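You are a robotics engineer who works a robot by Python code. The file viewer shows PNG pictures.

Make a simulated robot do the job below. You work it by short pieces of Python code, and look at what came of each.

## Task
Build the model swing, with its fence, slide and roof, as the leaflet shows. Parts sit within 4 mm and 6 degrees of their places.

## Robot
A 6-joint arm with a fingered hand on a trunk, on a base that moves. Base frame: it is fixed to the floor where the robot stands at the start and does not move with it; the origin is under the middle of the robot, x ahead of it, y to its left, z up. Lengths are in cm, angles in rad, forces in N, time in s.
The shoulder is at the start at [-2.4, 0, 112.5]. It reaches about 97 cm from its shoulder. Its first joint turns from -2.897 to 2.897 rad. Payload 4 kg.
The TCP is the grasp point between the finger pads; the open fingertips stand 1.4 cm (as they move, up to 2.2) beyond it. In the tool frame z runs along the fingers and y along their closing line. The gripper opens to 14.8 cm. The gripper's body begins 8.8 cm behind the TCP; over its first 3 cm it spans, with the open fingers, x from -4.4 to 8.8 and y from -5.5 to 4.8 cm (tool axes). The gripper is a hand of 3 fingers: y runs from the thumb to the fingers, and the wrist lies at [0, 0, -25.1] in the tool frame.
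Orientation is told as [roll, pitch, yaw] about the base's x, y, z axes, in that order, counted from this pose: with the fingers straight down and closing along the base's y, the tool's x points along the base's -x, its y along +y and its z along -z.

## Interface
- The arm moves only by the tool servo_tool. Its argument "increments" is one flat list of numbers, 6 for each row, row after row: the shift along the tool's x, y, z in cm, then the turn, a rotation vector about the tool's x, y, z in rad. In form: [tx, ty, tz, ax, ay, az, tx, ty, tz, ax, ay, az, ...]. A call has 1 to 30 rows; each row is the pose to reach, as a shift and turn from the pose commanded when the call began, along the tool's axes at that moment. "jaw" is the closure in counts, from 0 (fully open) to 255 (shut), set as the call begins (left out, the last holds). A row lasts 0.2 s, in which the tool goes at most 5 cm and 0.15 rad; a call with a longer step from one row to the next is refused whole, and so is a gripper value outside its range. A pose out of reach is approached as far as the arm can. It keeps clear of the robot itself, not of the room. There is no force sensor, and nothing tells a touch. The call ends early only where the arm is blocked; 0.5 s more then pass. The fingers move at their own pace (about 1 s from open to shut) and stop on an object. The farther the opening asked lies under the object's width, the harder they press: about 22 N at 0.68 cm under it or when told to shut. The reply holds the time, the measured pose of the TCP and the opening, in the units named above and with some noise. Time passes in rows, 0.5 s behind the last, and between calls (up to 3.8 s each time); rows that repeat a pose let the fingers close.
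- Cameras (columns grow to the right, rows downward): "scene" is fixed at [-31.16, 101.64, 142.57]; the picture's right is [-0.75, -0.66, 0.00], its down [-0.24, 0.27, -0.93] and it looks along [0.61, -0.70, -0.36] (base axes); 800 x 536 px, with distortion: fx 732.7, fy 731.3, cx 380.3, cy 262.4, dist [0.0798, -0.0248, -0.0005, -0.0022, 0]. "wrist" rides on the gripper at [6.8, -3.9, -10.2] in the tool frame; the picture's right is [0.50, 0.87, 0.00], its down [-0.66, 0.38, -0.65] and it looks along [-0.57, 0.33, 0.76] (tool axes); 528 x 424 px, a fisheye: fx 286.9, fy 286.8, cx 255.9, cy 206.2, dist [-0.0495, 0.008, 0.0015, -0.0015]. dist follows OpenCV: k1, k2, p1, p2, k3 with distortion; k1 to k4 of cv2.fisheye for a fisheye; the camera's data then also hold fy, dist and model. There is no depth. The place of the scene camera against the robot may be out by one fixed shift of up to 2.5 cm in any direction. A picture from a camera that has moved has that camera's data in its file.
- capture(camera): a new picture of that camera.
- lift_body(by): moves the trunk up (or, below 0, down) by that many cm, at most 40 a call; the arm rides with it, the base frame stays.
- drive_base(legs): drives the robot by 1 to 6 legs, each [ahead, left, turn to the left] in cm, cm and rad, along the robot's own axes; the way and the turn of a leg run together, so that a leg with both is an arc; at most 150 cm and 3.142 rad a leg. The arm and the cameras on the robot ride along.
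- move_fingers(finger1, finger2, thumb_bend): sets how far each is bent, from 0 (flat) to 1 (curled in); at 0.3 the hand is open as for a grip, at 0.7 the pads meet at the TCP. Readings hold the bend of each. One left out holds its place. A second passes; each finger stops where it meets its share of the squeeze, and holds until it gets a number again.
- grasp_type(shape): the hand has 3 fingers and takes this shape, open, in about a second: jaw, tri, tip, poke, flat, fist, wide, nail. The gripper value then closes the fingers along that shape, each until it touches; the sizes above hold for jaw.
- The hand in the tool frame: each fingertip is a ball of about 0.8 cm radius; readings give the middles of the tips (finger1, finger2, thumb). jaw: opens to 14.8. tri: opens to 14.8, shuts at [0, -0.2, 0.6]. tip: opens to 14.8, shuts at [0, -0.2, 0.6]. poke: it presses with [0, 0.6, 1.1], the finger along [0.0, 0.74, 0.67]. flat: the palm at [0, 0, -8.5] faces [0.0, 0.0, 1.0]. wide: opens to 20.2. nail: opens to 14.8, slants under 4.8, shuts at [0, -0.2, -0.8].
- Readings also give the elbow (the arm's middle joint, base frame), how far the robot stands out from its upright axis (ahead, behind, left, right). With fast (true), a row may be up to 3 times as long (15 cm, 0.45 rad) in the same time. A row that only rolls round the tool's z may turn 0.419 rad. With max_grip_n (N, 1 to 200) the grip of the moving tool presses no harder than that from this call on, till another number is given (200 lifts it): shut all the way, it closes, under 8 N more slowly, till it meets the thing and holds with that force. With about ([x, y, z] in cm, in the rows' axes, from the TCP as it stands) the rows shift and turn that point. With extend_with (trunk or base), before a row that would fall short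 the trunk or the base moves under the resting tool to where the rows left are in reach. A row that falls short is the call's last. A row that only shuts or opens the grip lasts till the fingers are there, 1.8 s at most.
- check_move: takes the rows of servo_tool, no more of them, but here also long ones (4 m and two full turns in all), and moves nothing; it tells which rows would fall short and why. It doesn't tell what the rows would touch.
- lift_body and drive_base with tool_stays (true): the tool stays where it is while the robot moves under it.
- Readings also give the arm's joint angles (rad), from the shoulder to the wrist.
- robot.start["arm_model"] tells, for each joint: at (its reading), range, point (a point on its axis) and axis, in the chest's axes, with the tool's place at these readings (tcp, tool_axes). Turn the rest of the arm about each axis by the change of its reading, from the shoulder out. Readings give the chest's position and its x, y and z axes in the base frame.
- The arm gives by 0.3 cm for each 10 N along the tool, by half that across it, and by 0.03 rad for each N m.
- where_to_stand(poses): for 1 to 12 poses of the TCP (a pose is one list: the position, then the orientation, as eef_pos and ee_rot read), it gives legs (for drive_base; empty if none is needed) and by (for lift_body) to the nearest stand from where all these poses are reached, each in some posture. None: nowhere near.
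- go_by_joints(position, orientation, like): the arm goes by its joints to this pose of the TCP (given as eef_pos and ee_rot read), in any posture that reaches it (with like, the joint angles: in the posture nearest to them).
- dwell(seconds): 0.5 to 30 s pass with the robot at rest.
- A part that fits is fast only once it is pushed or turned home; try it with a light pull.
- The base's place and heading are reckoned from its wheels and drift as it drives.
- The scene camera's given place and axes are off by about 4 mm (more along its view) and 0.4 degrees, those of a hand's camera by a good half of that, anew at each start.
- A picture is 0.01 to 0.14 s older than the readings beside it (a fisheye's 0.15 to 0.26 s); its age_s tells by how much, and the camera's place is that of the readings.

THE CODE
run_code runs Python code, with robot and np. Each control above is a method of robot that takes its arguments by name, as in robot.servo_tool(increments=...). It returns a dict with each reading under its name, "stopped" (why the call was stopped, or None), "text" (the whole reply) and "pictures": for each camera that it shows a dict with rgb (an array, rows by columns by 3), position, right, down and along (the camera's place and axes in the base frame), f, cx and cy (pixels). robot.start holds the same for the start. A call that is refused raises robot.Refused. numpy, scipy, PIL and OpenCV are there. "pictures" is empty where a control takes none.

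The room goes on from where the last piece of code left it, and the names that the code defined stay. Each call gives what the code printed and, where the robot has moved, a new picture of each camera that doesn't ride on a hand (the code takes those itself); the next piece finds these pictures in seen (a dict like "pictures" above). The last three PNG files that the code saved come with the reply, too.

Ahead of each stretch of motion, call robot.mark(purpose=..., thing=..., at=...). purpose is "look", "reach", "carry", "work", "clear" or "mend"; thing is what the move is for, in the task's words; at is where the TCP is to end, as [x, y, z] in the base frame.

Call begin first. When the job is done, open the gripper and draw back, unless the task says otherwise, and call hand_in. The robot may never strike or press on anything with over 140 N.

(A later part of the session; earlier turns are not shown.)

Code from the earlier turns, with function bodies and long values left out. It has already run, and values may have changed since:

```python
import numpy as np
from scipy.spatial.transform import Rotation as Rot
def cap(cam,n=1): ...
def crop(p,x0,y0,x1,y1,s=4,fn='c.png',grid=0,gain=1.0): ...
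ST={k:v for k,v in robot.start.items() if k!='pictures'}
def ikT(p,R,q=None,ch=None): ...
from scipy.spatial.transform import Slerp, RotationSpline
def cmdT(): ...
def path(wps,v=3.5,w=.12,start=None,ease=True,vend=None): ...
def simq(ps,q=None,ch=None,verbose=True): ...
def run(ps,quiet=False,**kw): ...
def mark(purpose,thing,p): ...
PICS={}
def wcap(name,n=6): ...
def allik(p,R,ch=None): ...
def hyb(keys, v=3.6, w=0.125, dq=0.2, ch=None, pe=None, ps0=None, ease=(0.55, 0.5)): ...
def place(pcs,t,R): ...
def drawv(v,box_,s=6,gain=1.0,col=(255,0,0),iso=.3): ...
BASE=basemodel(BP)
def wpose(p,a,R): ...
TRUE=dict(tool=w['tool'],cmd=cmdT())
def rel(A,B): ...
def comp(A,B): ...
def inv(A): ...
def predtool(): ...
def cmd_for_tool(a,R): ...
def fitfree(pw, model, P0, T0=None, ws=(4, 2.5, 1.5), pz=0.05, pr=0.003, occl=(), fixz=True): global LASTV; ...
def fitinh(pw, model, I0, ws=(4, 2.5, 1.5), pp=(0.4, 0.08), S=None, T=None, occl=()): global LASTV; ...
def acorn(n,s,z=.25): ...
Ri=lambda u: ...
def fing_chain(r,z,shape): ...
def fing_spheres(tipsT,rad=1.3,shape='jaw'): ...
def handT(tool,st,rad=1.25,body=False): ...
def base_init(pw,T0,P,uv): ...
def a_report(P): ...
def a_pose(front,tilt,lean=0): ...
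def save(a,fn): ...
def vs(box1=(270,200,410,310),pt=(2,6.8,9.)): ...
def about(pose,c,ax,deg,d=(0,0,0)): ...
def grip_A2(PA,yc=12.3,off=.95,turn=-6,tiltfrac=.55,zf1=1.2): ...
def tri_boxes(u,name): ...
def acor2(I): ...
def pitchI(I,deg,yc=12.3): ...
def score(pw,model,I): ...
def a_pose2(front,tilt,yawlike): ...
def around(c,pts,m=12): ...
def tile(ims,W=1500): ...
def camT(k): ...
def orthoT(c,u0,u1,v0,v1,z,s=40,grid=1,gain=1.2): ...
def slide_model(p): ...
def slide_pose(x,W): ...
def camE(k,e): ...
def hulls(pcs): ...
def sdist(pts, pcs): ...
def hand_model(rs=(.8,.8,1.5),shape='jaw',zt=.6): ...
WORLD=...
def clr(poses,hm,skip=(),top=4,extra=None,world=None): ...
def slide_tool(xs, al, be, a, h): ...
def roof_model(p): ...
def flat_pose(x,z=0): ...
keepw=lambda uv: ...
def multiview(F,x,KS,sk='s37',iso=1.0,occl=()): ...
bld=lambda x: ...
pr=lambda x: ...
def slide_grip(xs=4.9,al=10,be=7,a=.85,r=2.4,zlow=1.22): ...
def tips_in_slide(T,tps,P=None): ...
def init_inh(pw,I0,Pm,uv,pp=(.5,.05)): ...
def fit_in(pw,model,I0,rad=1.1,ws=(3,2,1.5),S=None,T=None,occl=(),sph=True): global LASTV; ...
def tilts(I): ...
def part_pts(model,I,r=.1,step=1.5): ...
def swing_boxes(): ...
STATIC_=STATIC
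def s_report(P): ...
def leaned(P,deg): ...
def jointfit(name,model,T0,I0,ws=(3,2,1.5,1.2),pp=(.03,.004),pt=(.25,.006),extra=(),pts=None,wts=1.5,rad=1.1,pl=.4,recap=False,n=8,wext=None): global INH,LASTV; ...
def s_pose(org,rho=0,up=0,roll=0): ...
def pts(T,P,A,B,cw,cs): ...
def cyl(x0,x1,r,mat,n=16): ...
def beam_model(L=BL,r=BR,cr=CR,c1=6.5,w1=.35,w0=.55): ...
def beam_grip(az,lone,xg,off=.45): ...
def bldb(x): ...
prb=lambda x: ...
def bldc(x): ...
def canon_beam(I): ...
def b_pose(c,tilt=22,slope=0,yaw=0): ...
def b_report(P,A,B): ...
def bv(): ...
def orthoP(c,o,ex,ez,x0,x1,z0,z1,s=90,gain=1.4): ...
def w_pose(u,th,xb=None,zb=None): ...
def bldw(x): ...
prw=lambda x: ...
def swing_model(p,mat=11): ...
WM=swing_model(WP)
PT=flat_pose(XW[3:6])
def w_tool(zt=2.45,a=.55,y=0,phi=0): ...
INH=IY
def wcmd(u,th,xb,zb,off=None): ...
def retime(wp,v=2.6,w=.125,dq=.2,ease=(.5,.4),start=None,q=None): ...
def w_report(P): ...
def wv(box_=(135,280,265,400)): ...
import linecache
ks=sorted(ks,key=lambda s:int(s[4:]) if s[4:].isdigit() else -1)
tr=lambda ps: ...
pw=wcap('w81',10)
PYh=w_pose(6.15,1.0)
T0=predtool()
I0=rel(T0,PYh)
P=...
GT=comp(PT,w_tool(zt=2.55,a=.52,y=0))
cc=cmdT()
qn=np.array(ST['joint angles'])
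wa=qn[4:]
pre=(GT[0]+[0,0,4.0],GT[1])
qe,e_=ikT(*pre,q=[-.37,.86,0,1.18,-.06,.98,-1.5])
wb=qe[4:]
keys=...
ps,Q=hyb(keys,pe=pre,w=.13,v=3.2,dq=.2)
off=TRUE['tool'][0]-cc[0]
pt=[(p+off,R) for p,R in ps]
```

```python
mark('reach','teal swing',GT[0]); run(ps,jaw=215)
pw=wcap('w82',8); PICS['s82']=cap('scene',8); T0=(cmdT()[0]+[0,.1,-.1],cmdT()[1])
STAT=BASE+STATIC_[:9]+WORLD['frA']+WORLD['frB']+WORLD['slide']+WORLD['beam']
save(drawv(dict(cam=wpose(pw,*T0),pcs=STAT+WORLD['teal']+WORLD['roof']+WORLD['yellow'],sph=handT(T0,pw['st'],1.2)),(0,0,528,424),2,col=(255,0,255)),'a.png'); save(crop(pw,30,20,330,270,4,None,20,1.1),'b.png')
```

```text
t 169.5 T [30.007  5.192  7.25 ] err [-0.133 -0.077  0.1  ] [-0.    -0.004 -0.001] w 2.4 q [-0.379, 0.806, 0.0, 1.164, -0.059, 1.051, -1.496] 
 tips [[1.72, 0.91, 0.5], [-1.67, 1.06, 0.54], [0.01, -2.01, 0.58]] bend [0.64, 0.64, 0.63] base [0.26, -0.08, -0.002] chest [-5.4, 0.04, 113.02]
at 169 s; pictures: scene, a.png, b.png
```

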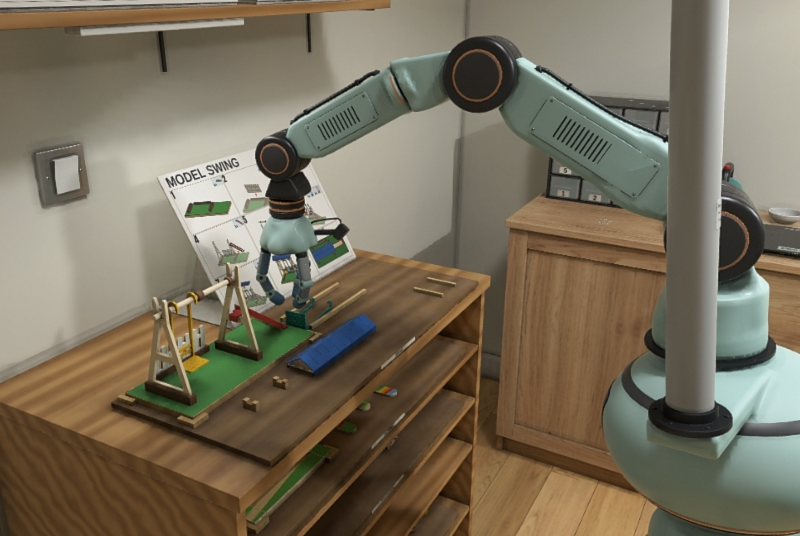

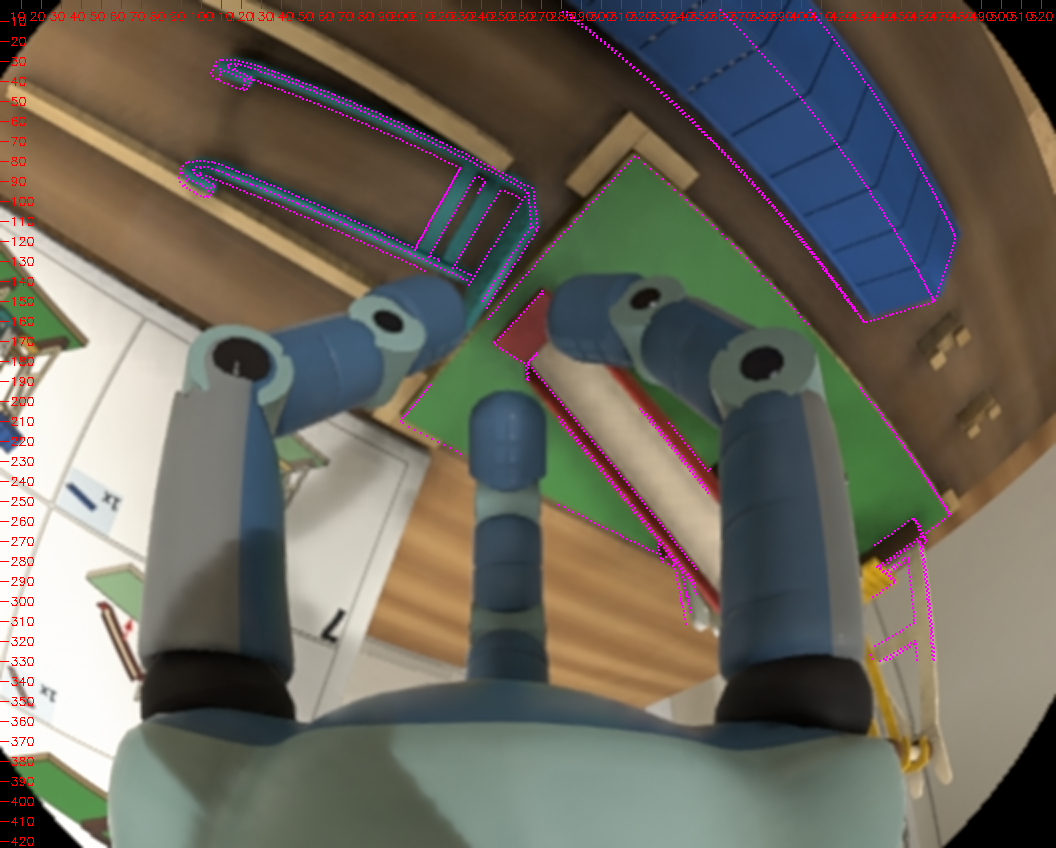

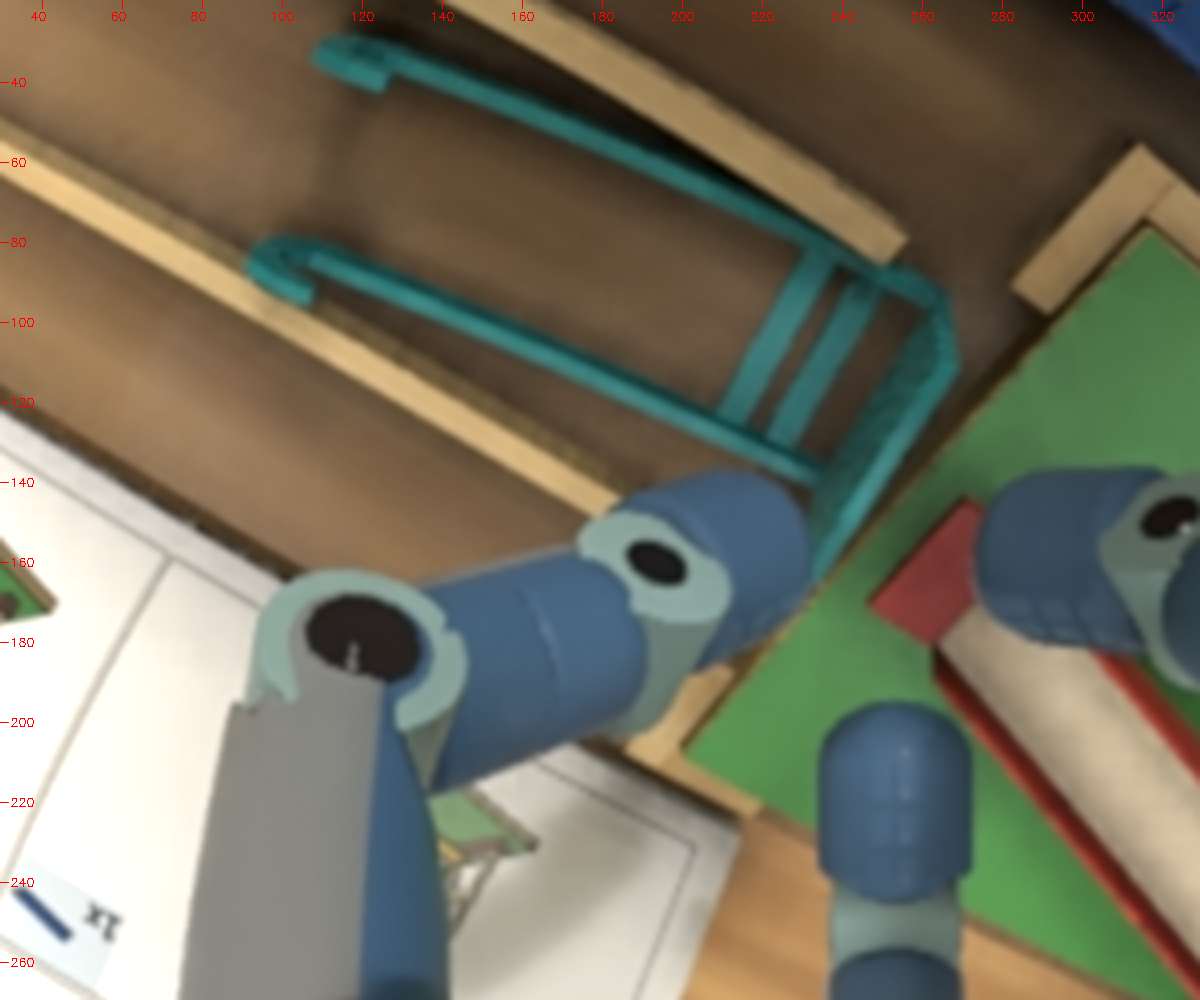

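```python
TG=fitfree(pw,STAT+WORLD['roof']+WORLD['teal'],(np.zeros(3),np.eye(3)),T0,ws=(5,3,2,1.5)); print(TG[0]-cmdT()[0], Rot.from_matrix(TG[1]@cmdT()[1].T).as_rotvec().round(4)); TRUE['tool']=TG; TRUE['cmd']=cmdT()
IT=fit_in(pw,WM,rel(TG,PT),ws=(4,3,2,1.5)); PT2=comp(TG,IT); print(PT2[0].round(2),PT[0].round(2)); print(PT2[1].round(3))
save(drawv(LASTV[0],(70,20,290,180),6,col=(255,0,255)),'a.png')
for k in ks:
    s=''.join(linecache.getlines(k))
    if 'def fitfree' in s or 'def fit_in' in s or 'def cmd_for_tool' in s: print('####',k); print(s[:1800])
```

```text
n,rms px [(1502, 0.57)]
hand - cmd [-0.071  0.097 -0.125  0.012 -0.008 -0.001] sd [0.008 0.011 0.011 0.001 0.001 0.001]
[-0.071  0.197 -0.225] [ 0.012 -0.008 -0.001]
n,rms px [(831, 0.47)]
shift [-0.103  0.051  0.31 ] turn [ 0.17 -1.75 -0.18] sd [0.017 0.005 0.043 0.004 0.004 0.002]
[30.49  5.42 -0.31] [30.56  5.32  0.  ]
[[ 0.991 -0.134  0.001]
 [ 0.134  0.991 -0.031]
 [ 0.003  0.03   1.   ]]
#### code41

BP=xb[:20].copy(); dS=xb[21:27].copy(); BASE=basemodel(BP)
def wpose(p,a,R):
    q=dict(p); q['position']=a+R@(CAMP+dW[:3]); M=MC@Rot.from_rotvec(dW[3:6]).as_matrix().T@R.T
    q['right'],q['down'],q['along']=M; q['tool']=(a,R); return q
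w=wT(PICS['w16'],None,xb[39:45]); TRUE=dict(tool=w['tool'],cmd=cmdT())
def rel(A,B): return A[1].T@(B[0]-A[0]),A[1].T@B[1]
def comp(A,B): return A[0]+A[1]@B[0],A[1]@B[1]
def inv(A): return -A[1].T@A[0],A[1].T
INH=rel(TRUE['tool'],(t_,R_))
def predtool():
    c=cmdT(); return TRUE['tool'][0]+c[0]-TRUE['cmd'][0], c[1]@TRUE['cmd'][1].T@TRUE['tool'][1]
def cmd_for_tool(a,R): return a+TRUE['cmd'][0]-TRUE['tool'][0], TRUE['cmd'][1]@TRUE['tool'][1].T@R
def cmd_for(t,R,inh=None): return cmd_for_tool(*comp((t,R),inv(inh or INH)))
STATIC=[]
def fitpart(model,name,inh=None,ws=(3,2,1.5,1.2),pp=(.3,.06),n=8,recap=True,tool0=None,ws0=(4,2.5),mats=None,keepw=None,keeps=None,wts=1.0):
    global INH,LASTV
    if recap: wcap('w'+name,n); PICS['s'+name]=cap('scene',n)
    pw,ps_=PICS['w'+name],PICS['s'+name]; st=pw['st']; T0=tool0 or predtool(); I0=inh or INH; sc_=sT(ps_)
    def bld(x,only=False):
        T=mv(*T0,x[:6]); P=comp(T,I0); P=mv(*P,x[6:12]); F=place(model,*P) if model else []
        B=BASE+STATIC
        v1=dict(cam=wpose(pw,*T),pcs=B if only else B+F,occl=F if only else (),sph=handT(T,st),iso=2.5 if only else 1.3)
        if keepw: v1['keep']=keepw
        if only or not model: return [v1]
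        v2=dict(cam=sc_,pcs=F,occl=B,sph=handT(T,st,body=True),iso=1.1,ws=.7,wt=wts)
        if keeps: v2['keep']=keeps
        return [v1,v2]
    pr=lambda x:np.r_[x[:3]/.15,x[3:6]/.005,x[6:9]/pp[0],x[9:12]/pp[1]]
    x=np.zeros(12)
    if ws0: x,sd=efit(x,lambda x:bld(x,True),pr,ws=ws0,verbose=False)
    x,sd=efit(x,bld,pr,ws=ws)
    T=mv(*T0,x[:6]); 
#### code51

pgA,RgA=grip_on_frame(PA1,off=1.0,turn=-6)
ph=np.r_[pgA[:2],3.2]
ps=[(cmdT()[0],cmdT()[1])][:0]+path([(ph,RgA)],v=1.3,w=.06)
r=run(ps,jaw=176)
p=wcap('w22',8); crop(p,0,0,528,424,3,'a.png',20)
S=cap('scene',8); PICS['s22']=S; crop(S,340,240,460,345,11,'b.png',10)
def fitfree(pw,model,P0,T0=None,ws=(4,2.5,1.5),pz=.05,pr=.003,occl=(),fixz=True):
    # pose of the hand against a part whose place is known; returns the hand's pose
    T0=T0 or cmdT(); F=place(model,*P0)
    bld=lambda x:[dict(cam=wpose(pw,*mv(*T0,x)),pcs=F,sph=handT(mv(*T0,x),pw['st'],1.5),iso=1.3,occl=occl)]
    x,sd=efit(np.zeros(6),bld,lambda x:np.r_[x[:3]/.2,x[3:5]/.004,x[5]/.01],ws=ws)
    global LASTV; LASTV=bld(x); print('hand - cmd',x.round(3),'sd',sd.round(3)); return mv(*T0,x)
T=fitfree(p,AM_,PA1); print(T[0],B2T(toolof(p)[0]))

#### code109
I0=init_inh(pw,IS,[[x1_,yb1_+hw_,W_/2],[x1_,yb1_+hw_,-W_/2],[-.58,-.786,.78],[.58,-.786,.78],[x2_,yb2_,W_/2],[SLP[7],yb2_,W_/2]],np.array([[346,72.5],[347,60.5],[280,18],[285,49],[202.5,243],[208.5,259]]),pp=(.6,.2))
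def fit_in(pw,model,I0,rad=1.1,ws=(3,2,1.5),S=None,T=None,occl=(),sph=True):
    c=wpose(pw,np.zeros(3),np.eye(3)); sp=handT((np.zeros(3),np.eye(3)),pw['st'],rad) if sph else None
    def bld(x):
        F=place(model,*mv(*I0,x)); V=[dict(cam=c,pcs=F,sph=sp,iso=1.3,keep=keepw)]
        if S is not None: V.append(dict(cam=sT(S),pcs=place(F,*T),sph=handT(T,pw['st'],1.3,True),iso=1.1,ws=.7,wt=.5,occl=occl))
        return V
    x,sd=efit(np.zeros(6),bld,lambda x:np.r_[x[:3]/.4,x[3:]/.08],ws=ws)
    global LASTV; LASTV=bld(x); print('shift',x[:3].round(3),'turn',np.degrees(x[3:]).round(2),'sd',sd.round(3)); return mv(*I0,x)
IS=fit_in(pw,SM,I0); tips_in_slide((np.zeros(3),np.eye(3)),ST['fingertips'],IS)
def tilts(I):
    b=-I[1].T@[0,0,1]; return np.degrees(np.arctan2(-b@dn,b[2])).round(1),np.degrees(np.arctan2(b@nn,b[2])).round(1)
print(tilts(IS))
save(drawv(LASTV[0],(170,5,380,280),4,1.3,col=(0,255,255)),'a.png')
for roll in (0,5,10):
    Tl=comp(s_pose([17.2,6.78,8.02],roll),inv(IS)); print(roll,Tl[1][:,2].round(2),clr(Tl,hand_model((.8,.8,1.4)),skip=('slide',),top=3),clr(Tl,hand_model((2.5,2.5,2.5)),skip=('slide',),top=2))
at 169 s; pictures: a.png
```

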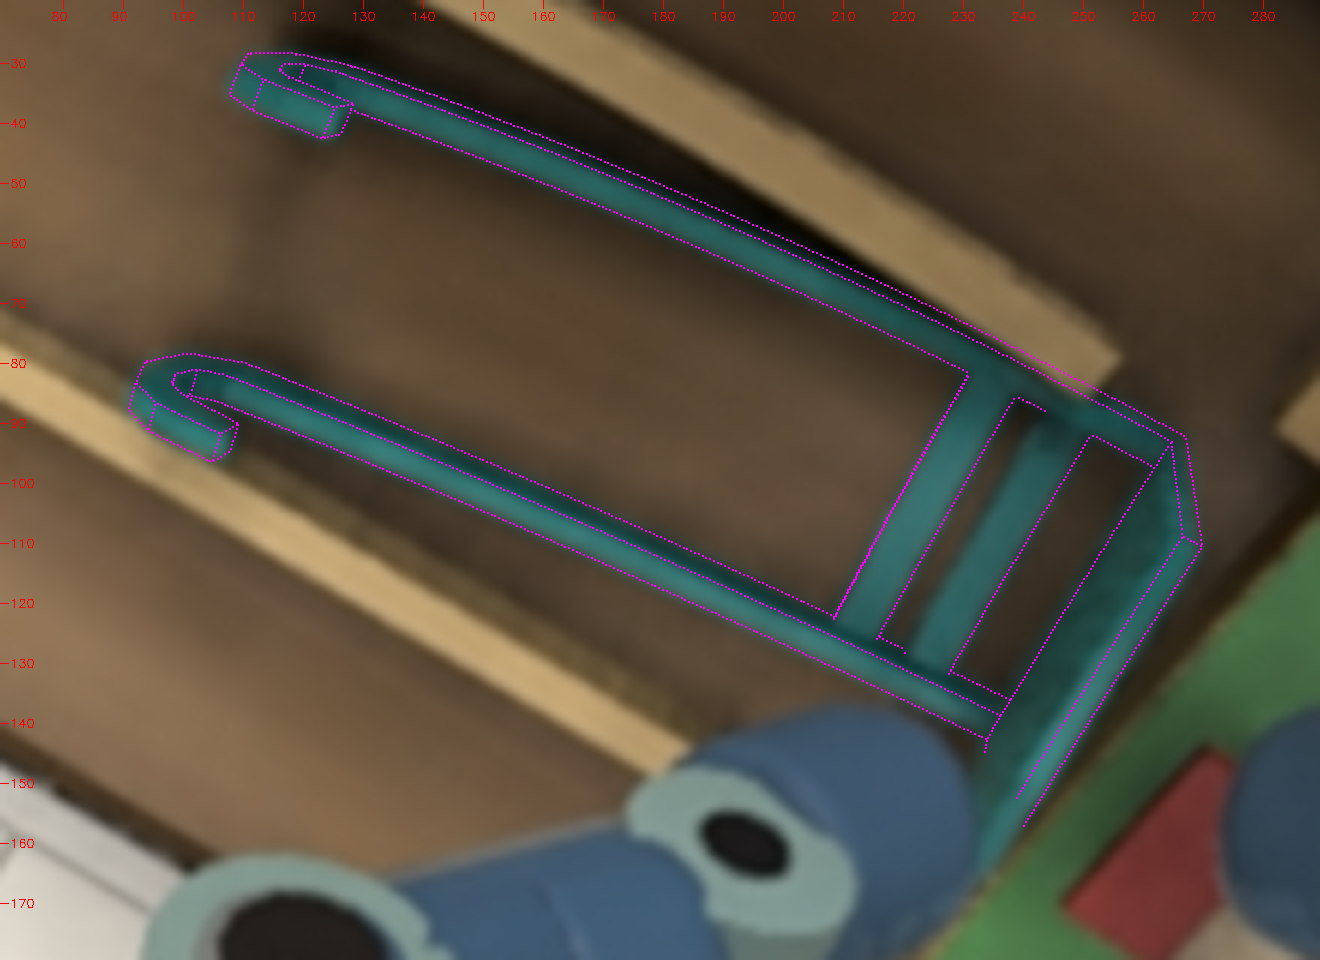

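```python
GT=comp(PT,w_tool(zt=2.5,a=.50,y=0)); cg=cmd_for_tool(*GT); cg=(cg[0],Slerp([0,1],Rot.from_matrix([cmdT()[1],cg[1]]))(.5).as_matrix()); print(cg[0])
run(path([cg],v=1.4))
pw=wcap('w83',8); PICS['s83']=cap('scene',8)
TG=fitfree(pw,STAT+WORLD['roof']+WORLD['teal'],(np.zeros(3),np.eye(3)),predtool(),ws=(5,3,2,1.5)); print(TG[0]-cmdT()[0]); TRUE['tool']=TG; TRUE['cmd']=cmdT()
IT=fit_in(pw,WM,rel(TG,PT),ws=(4,3,2,1.5)); print(IT[0])
for tp in ST['fingertips']: print(rel(IT,(np.array(tp),np.eye(3)))[0].round(2), rel(rel(TG,PT),(np.array(tp),np.eye(3)))[0].round(2))
save(drawv(LASTV[0],(20,20,340,280),4,col=(255,0,255)),'a.png'); save(crop(PICS['s83'],250,275,340,345,12,None,0,1.2),'b.png')
```

```text
[30.231  5.074  3.325]
t 170.8 T [30.007  5.141  3.29 ] err [-0.224  0.067 -0.035] [ 0.002 -0.    -0.   ] w 2.42 q [-0.372, 0.855, 0.0, 1.185, -0.052, 0.981, -1.504] 
 tips [[1.72, 0.91, 0.5], [-1.69, 1.02, 0.49], [0.01, -2.01, 0.58]] bend [0.64, 0.64, 0.63] base [0.26, -0.08, -0.002] chest [-5.39, 0.03, 113.02]
n,rms px [(1636, 0.54)]
hand - cmd [-0.059  0.038  0.075  0.007  0.003  0.001] sd [0.006 0.005 0.008 0.001 0.001 0.   ]
[-0.13   0.235 -0.15 ]
n,rms px [(915, 0.46)]
shift [-0.083  0.055  0.23 ] turn [ 0.03 -1.65 -0.31] sd [0.019 0.005 0.04  0.005 0.003 0.002]
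[ 0.004 -0.39   3.406]
[-1.32 -1.66  2.93] [-1.36 -1.67  2.65]
[-1.41  1.75  2.89] [-1.47  1.74  2.7 ]
[1.61 0.03 2.83] [1.56 0.04 2.6 ]
at 171 s; pictures: scene, a.png, b.png
```

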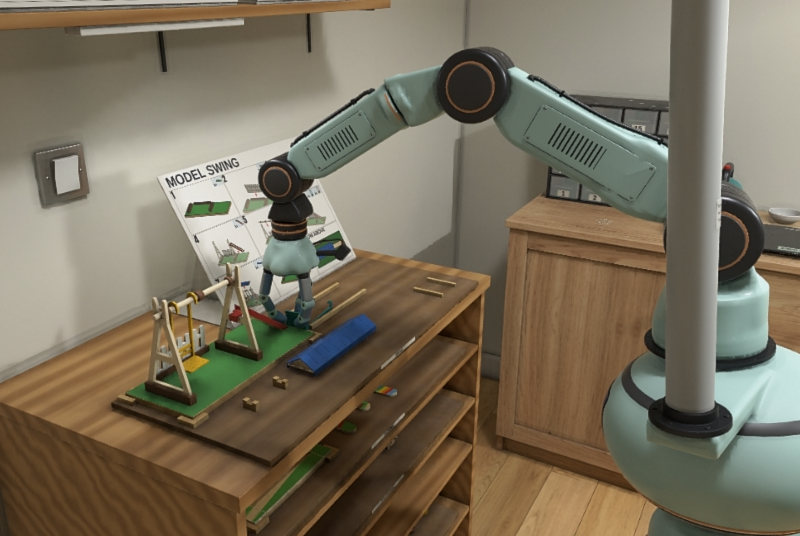

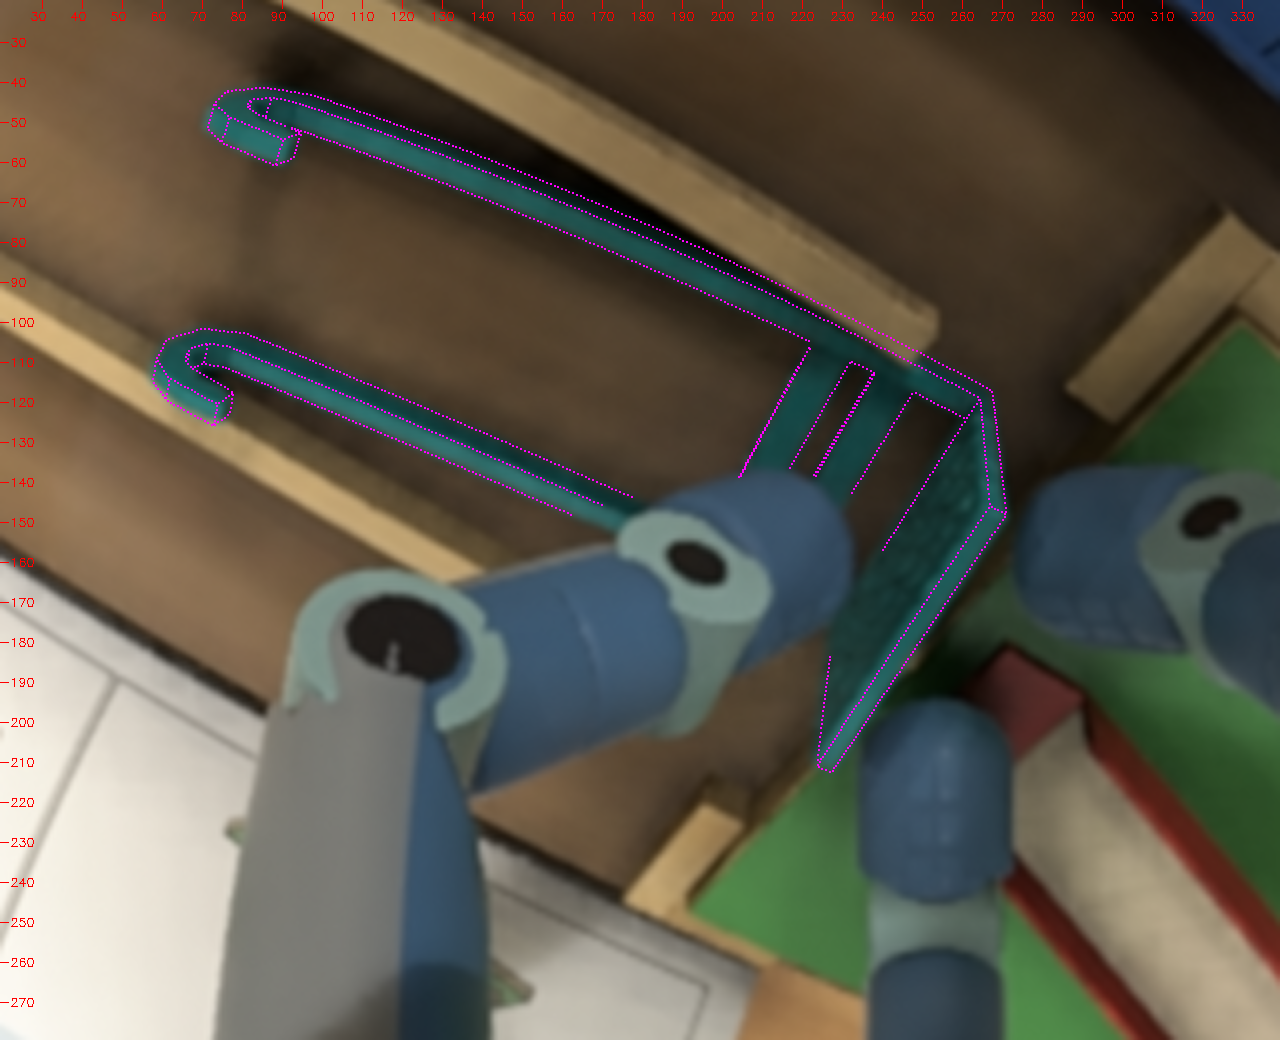

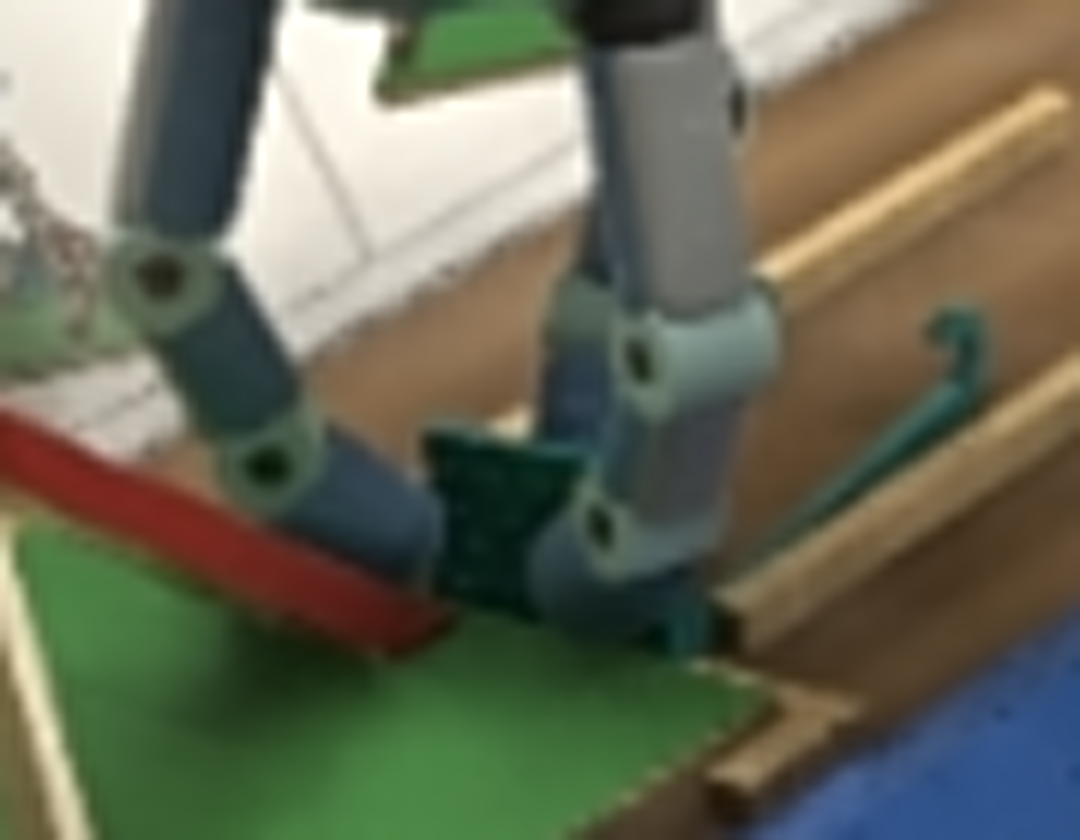

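```python
cc=cmdT(); run([cc],jaw=255,max_grip_n=10)
pw=wcap('w84',3); IT=fit_in(pw,WM,IT,ws=(6,4,3,2,1.5)); print(IT[0]); print(IT[1].round(3))
for tp in ST['fingertips']: print(rel(IT,(np.array(tp),np.eye(3)))[0].round(2))
save(drawv(LASTV[0],(20,20,340,280),4,col=(255,0,255)),'a.png')
```

```text
t 172.1 T [30.005  5.131  3.25 ] err [-0.226  0.057 -0.075] [ 0.002 -0.    -0.   ] w 0.53 q [-0.372, 0.855, 0.0, 1.187, -0.052, 0.979, -1.504] 
 tips [[0.96, 0.62, 0.56], [-0.74, 0.52, 0.67], [-0.01, -1.13, 0.64]] bend [0.68, 0.69, 0.68] base [0.26, -0.08, -0.002] chest [-5.38, 0.03, 113.02]
n,rms px [(889, 0.4)]
shift [ 0.063  0.217 -0.414] turn [-1.34 -0.06 -0.93] sd [0.019 0.005 0.041 0.005 0.003 0.002]
[ 0.067 -0.173  2.993]
[[-0.022 -1.     0.017]
 [-0.999  0.021 -0.026]
 [ 0.025 -0.017 -1.   ]]
[-0.87 -0.83  2.43]
[-0.73  0.86  2.29]
[0.9  0.1  2.37]
at 172 s; pictures: scene, a.png
```

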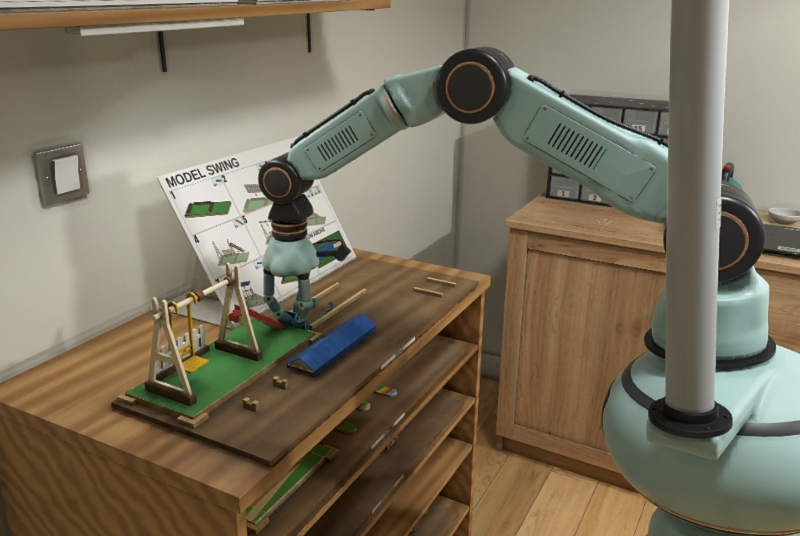

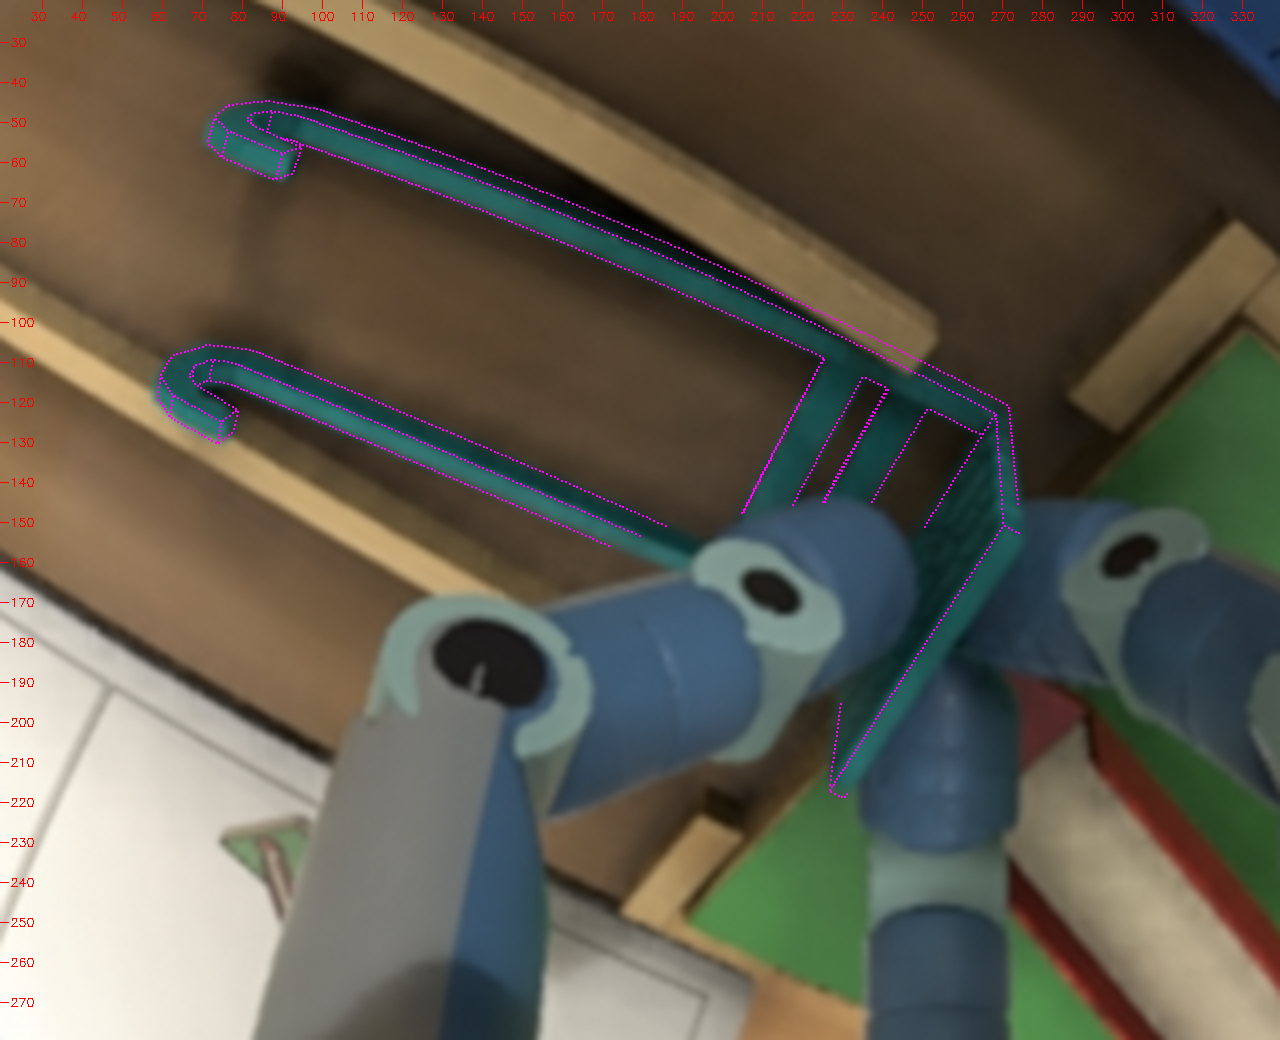

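```python
UT=12.96
mark('carry','teal swing',comp(w_pose(UT,13),inv(IT))[0])
run([(cc[0]+[d/10,-d/12,d],cc[1]) for d in (.6,1.8,3.4)])
pw=wcap('w85',6); IT=fit_in(pw,WM,IT,ws=(9,6,4,3,2,1.5)); print(IT[0]); print(IT[1].round(3))
for tp in ST['fingertips']: print(rel(IT,(np.array(tp),np.eye(3)))[0].round(2))
save(drawv(LASTV[0],(20,20,340,280),4,col=(255,0,255)),'a.png')
INH=IT; PPs=part_pts(WM,INH,.02,1.2); OFFW=np.array([.08,.15,-.15])
cc=cmdT(); w1_=wcmd(UT,78,15.5,3.6); SL=Slerp([0,1],Rot.from_matrix([cc[1],w1_[1]]))
wp=[(np.array([28.5,1.0,10.5]),SL(.12).as_matrix()),(np.array([21.5,-6.5,13.0]),SL(.5).as_matrix()),(np.array([15.0,-9.3,14.0]),SL(.88).as_matrix()),wcmd(UT,72,13.8,3.5),wcmd(UT,64,11.8,3.4),wcmd(UT,56,9.6,3.3),wcmd(UT,50,8.2,2.7)]
for w in wp: print(w[0].round(1))
ps=retime(wp,v=2.6,w=.13,dq=.19); print(len(ps)); Q,E=simq(ps)
cl=clr([(p+OFFW,R) for p,R in ps],hand_model((.8,.8,1.1)),skip=('teal',),extra=PPs,top=6); print(cl); print(Q[::2].round(2))
```

```text
t 173.2 T [30.507  4.988  6.56 ] err [-0.065  0.197 -0.165] [ 0.003 -0.    -0.   ] w 0.43 q [-0.368, 0.799, 0.0, 1.194, -0.051, 1.028, -1.51] 
 tips [[0.57, 0.4, 0.53], [-0.59, 0.34, 0.43], [-0.04, -0.95, 0.47]] bend [0.71, 0.71, 0.68] base [0.26, -0.08, -0.002] chest [-5.38, 0.03, 113.02]
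n,rms px [(826, 0.46)]
shift [-0.1    0.085 -0.053] turn [-1.21 -1.79  2.14] sd [0.017 0.005 0.038 0.005 0.003 0.002]
[-0.033 -0.088  2.939]
[[ 0.015 -0.999  0.049]
 [-0.999 -0.017 -0.046]
 [ 0.046 -0.048 -0.998]]
[-0.59 -0.49  2.41]
[-0.55  0.67  2.46]
[0.75 0.14 2.5 ]
[28.5  1.  10.5]
[21.5 -6.5 13. ]
[15.  -9.3 14. ]
[12.8 -6.5  9.7]
[12.8 -3.9  8.8]
[12.8 -1.3  8.7]
[12.8  0.1  9.3]
20
n 20 maxerr 0.00 maxstep [0.049 0.066 0.    0.082 0.183 0.075 0.178] end [-0.826  0.601  0.     1.818 -1.6    0.527 -1.125] min|j6| 0.49
[(0.82, 'beam', 'part', 18), (1.83, 'frB', 'part', 13), (1.88, 'slide', 'part', 17), (2.73, 'yellow', 'part', 17), (3.24, 'rails', 'part', 0), (3.5, 'base', 'part', 0)]
[[-0.37  0.8   0.    1.19 -0.05  1.03 -1.51]
 [-0.4   0.7   0.    1.32 -0.08  1.   -1.57]
 [-0.48  0.58  0.    1.48 -0.14  0.94 -1.67]
 [-0.57  0.5   0.    1.62 -0.21  0.87 -1.77]
 [-0.66  0.45  0.    1.69 -0.28  0.83 -1.87]
 [-0.74  0.43  0.    1.73 -0.35  0.79 -1.99]
 [-0.8   0.43  0.    1.75 -0.42  0.75 -2.11]
 [-0.82  0.52  0.    1.75 -0.62  0.6  -2.05]
 [-0.82  0.56  0.    1.78 -0.98  0.51 -1.72]
 [-0.82  0.59  0.    1.8  -1.34  0.49 -1.37]
 [-0.83  0.6   0.    1.82 -1.6   0.53 -1.12]]
at 173 s; pictures: scene, a.png
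```

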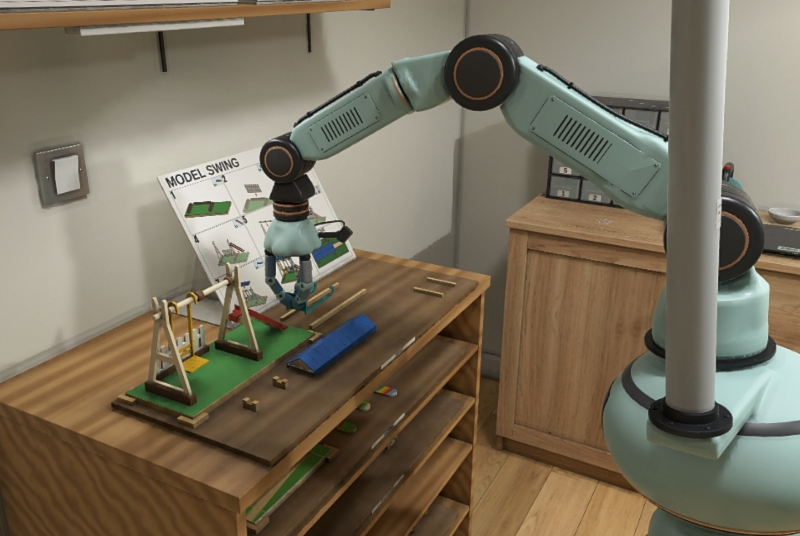

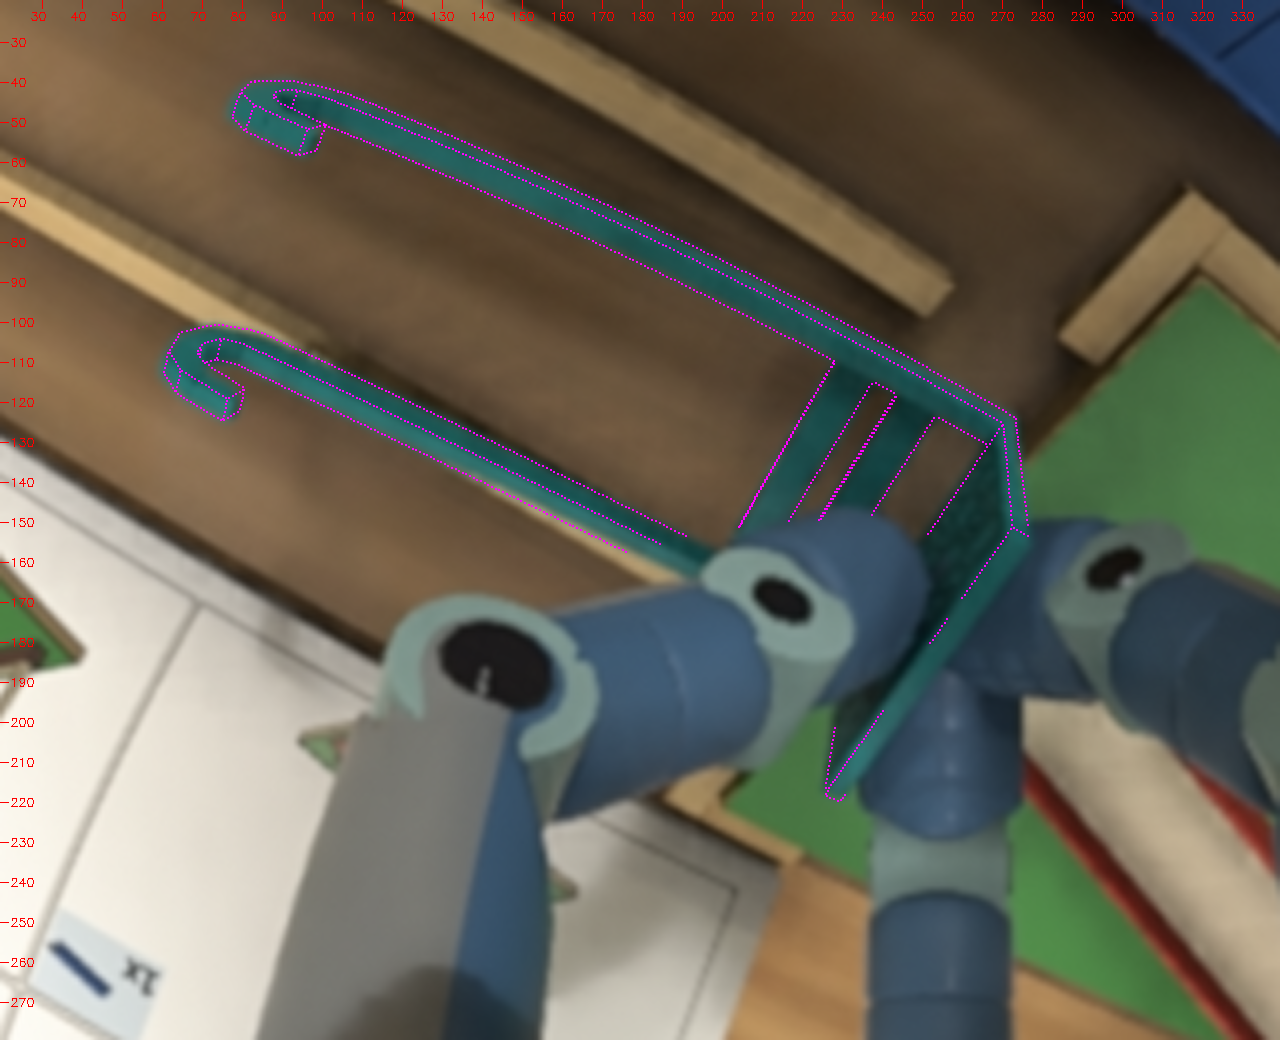

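```python
wp=[(np.array([28.6,1.0,9.3]),SL(.12).as_matrix()),(np.array([21.5,-6.3,10.4]),SL(.5).as_matrix()),(np.array([14.9,-8.6,10.3]),SL(.88).as_matrix()),wcmd(UT,72,13.8,3.5),wcmd(UT,64,11.8,3.4),wcmd(UT,56,9.6,3.3),wcmd(UT,50,8.2,2.7)]
ps=retime(wp,v=2.5,w=.13,dq=.19); print(len(ps)); Q,E=simq(ps)
D=path(wp,v=.6,w=.03,ease=False)
cl=clr([(p+OFFW,R) for p,R in D],hand_model((.8,.8,1.1)),skip=('teal',),extra=PPs,top=6); print(cl); assert cl[0][0]>.6 and cl[1][0]>1.2
run(ps)
T0=(cmdT()[0]+OFFW,cmdT()[1]); EX=WORLD['slide']+WORLD['beam']+WORLD['yellow']
P,A,B=jointfit('86',WM,T0,INH,extra=EX,pp=(.1,.02),wts=2,recap=True,ws=(7,5,3,2,1.5,1.2),pl=.3); w_report(P); wv((165,255,295,375))
```

```text
19
n 19 maxerr 0.00 maxstep [0.049 0.066 0.    0.09  0.185 0.062 0.179] end [-0.826  0.601  0.     1.818 -1.6    0.527 -1.125] min|j6| 0.49
[(0.82, 'beam', 'part', 64), (1.39, 'frB', 'part', 49), (1.88, 'slide', 'part', 62), (2.71, 'rails', 'part', 0), (2.73, 'yellow', 'part', 62), (3.03, 'base', 'part', 0)]
t 177.5 T [12.732  0.134  9.29 ] err [-0.039  0.056 -0.002] [0.001 0.001 0.004] w 0.43 q [-0.826, 0.599, 0.0, 1.82, -1.604, 0.524, -1.121] 
 tips [[0.54, 0.35, 0.52], [-0.63, 0.29, 0.49], [0.03, -1.11, 0.64]] bend [0.71, 0.71, 0.68] base [0.26, -0.08, -0.002] chest [-5.38, 0.03, 113.02]
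n,rms px [(2609, 0.52), (351, 0.68)]
tool [ 0.176 -0.04  -0.063 -0.01   0.002 -0.001] slip [-0.07   0.088 -0.017] [-0.96  0.82 -0.75] lean [-0.61 -0.71] scene [-0.11 -0.3 ] off [ 0.26  0.11 -0.21]
U 11.40 beam at x 8.13 z 3.01 | U 15.10 beam at x 8.21 z 3.02 | theta 51.5 | x.U 1.2 z.U 0.2
at 178 s; pictures: scene, a.png, c.png, b.png
```

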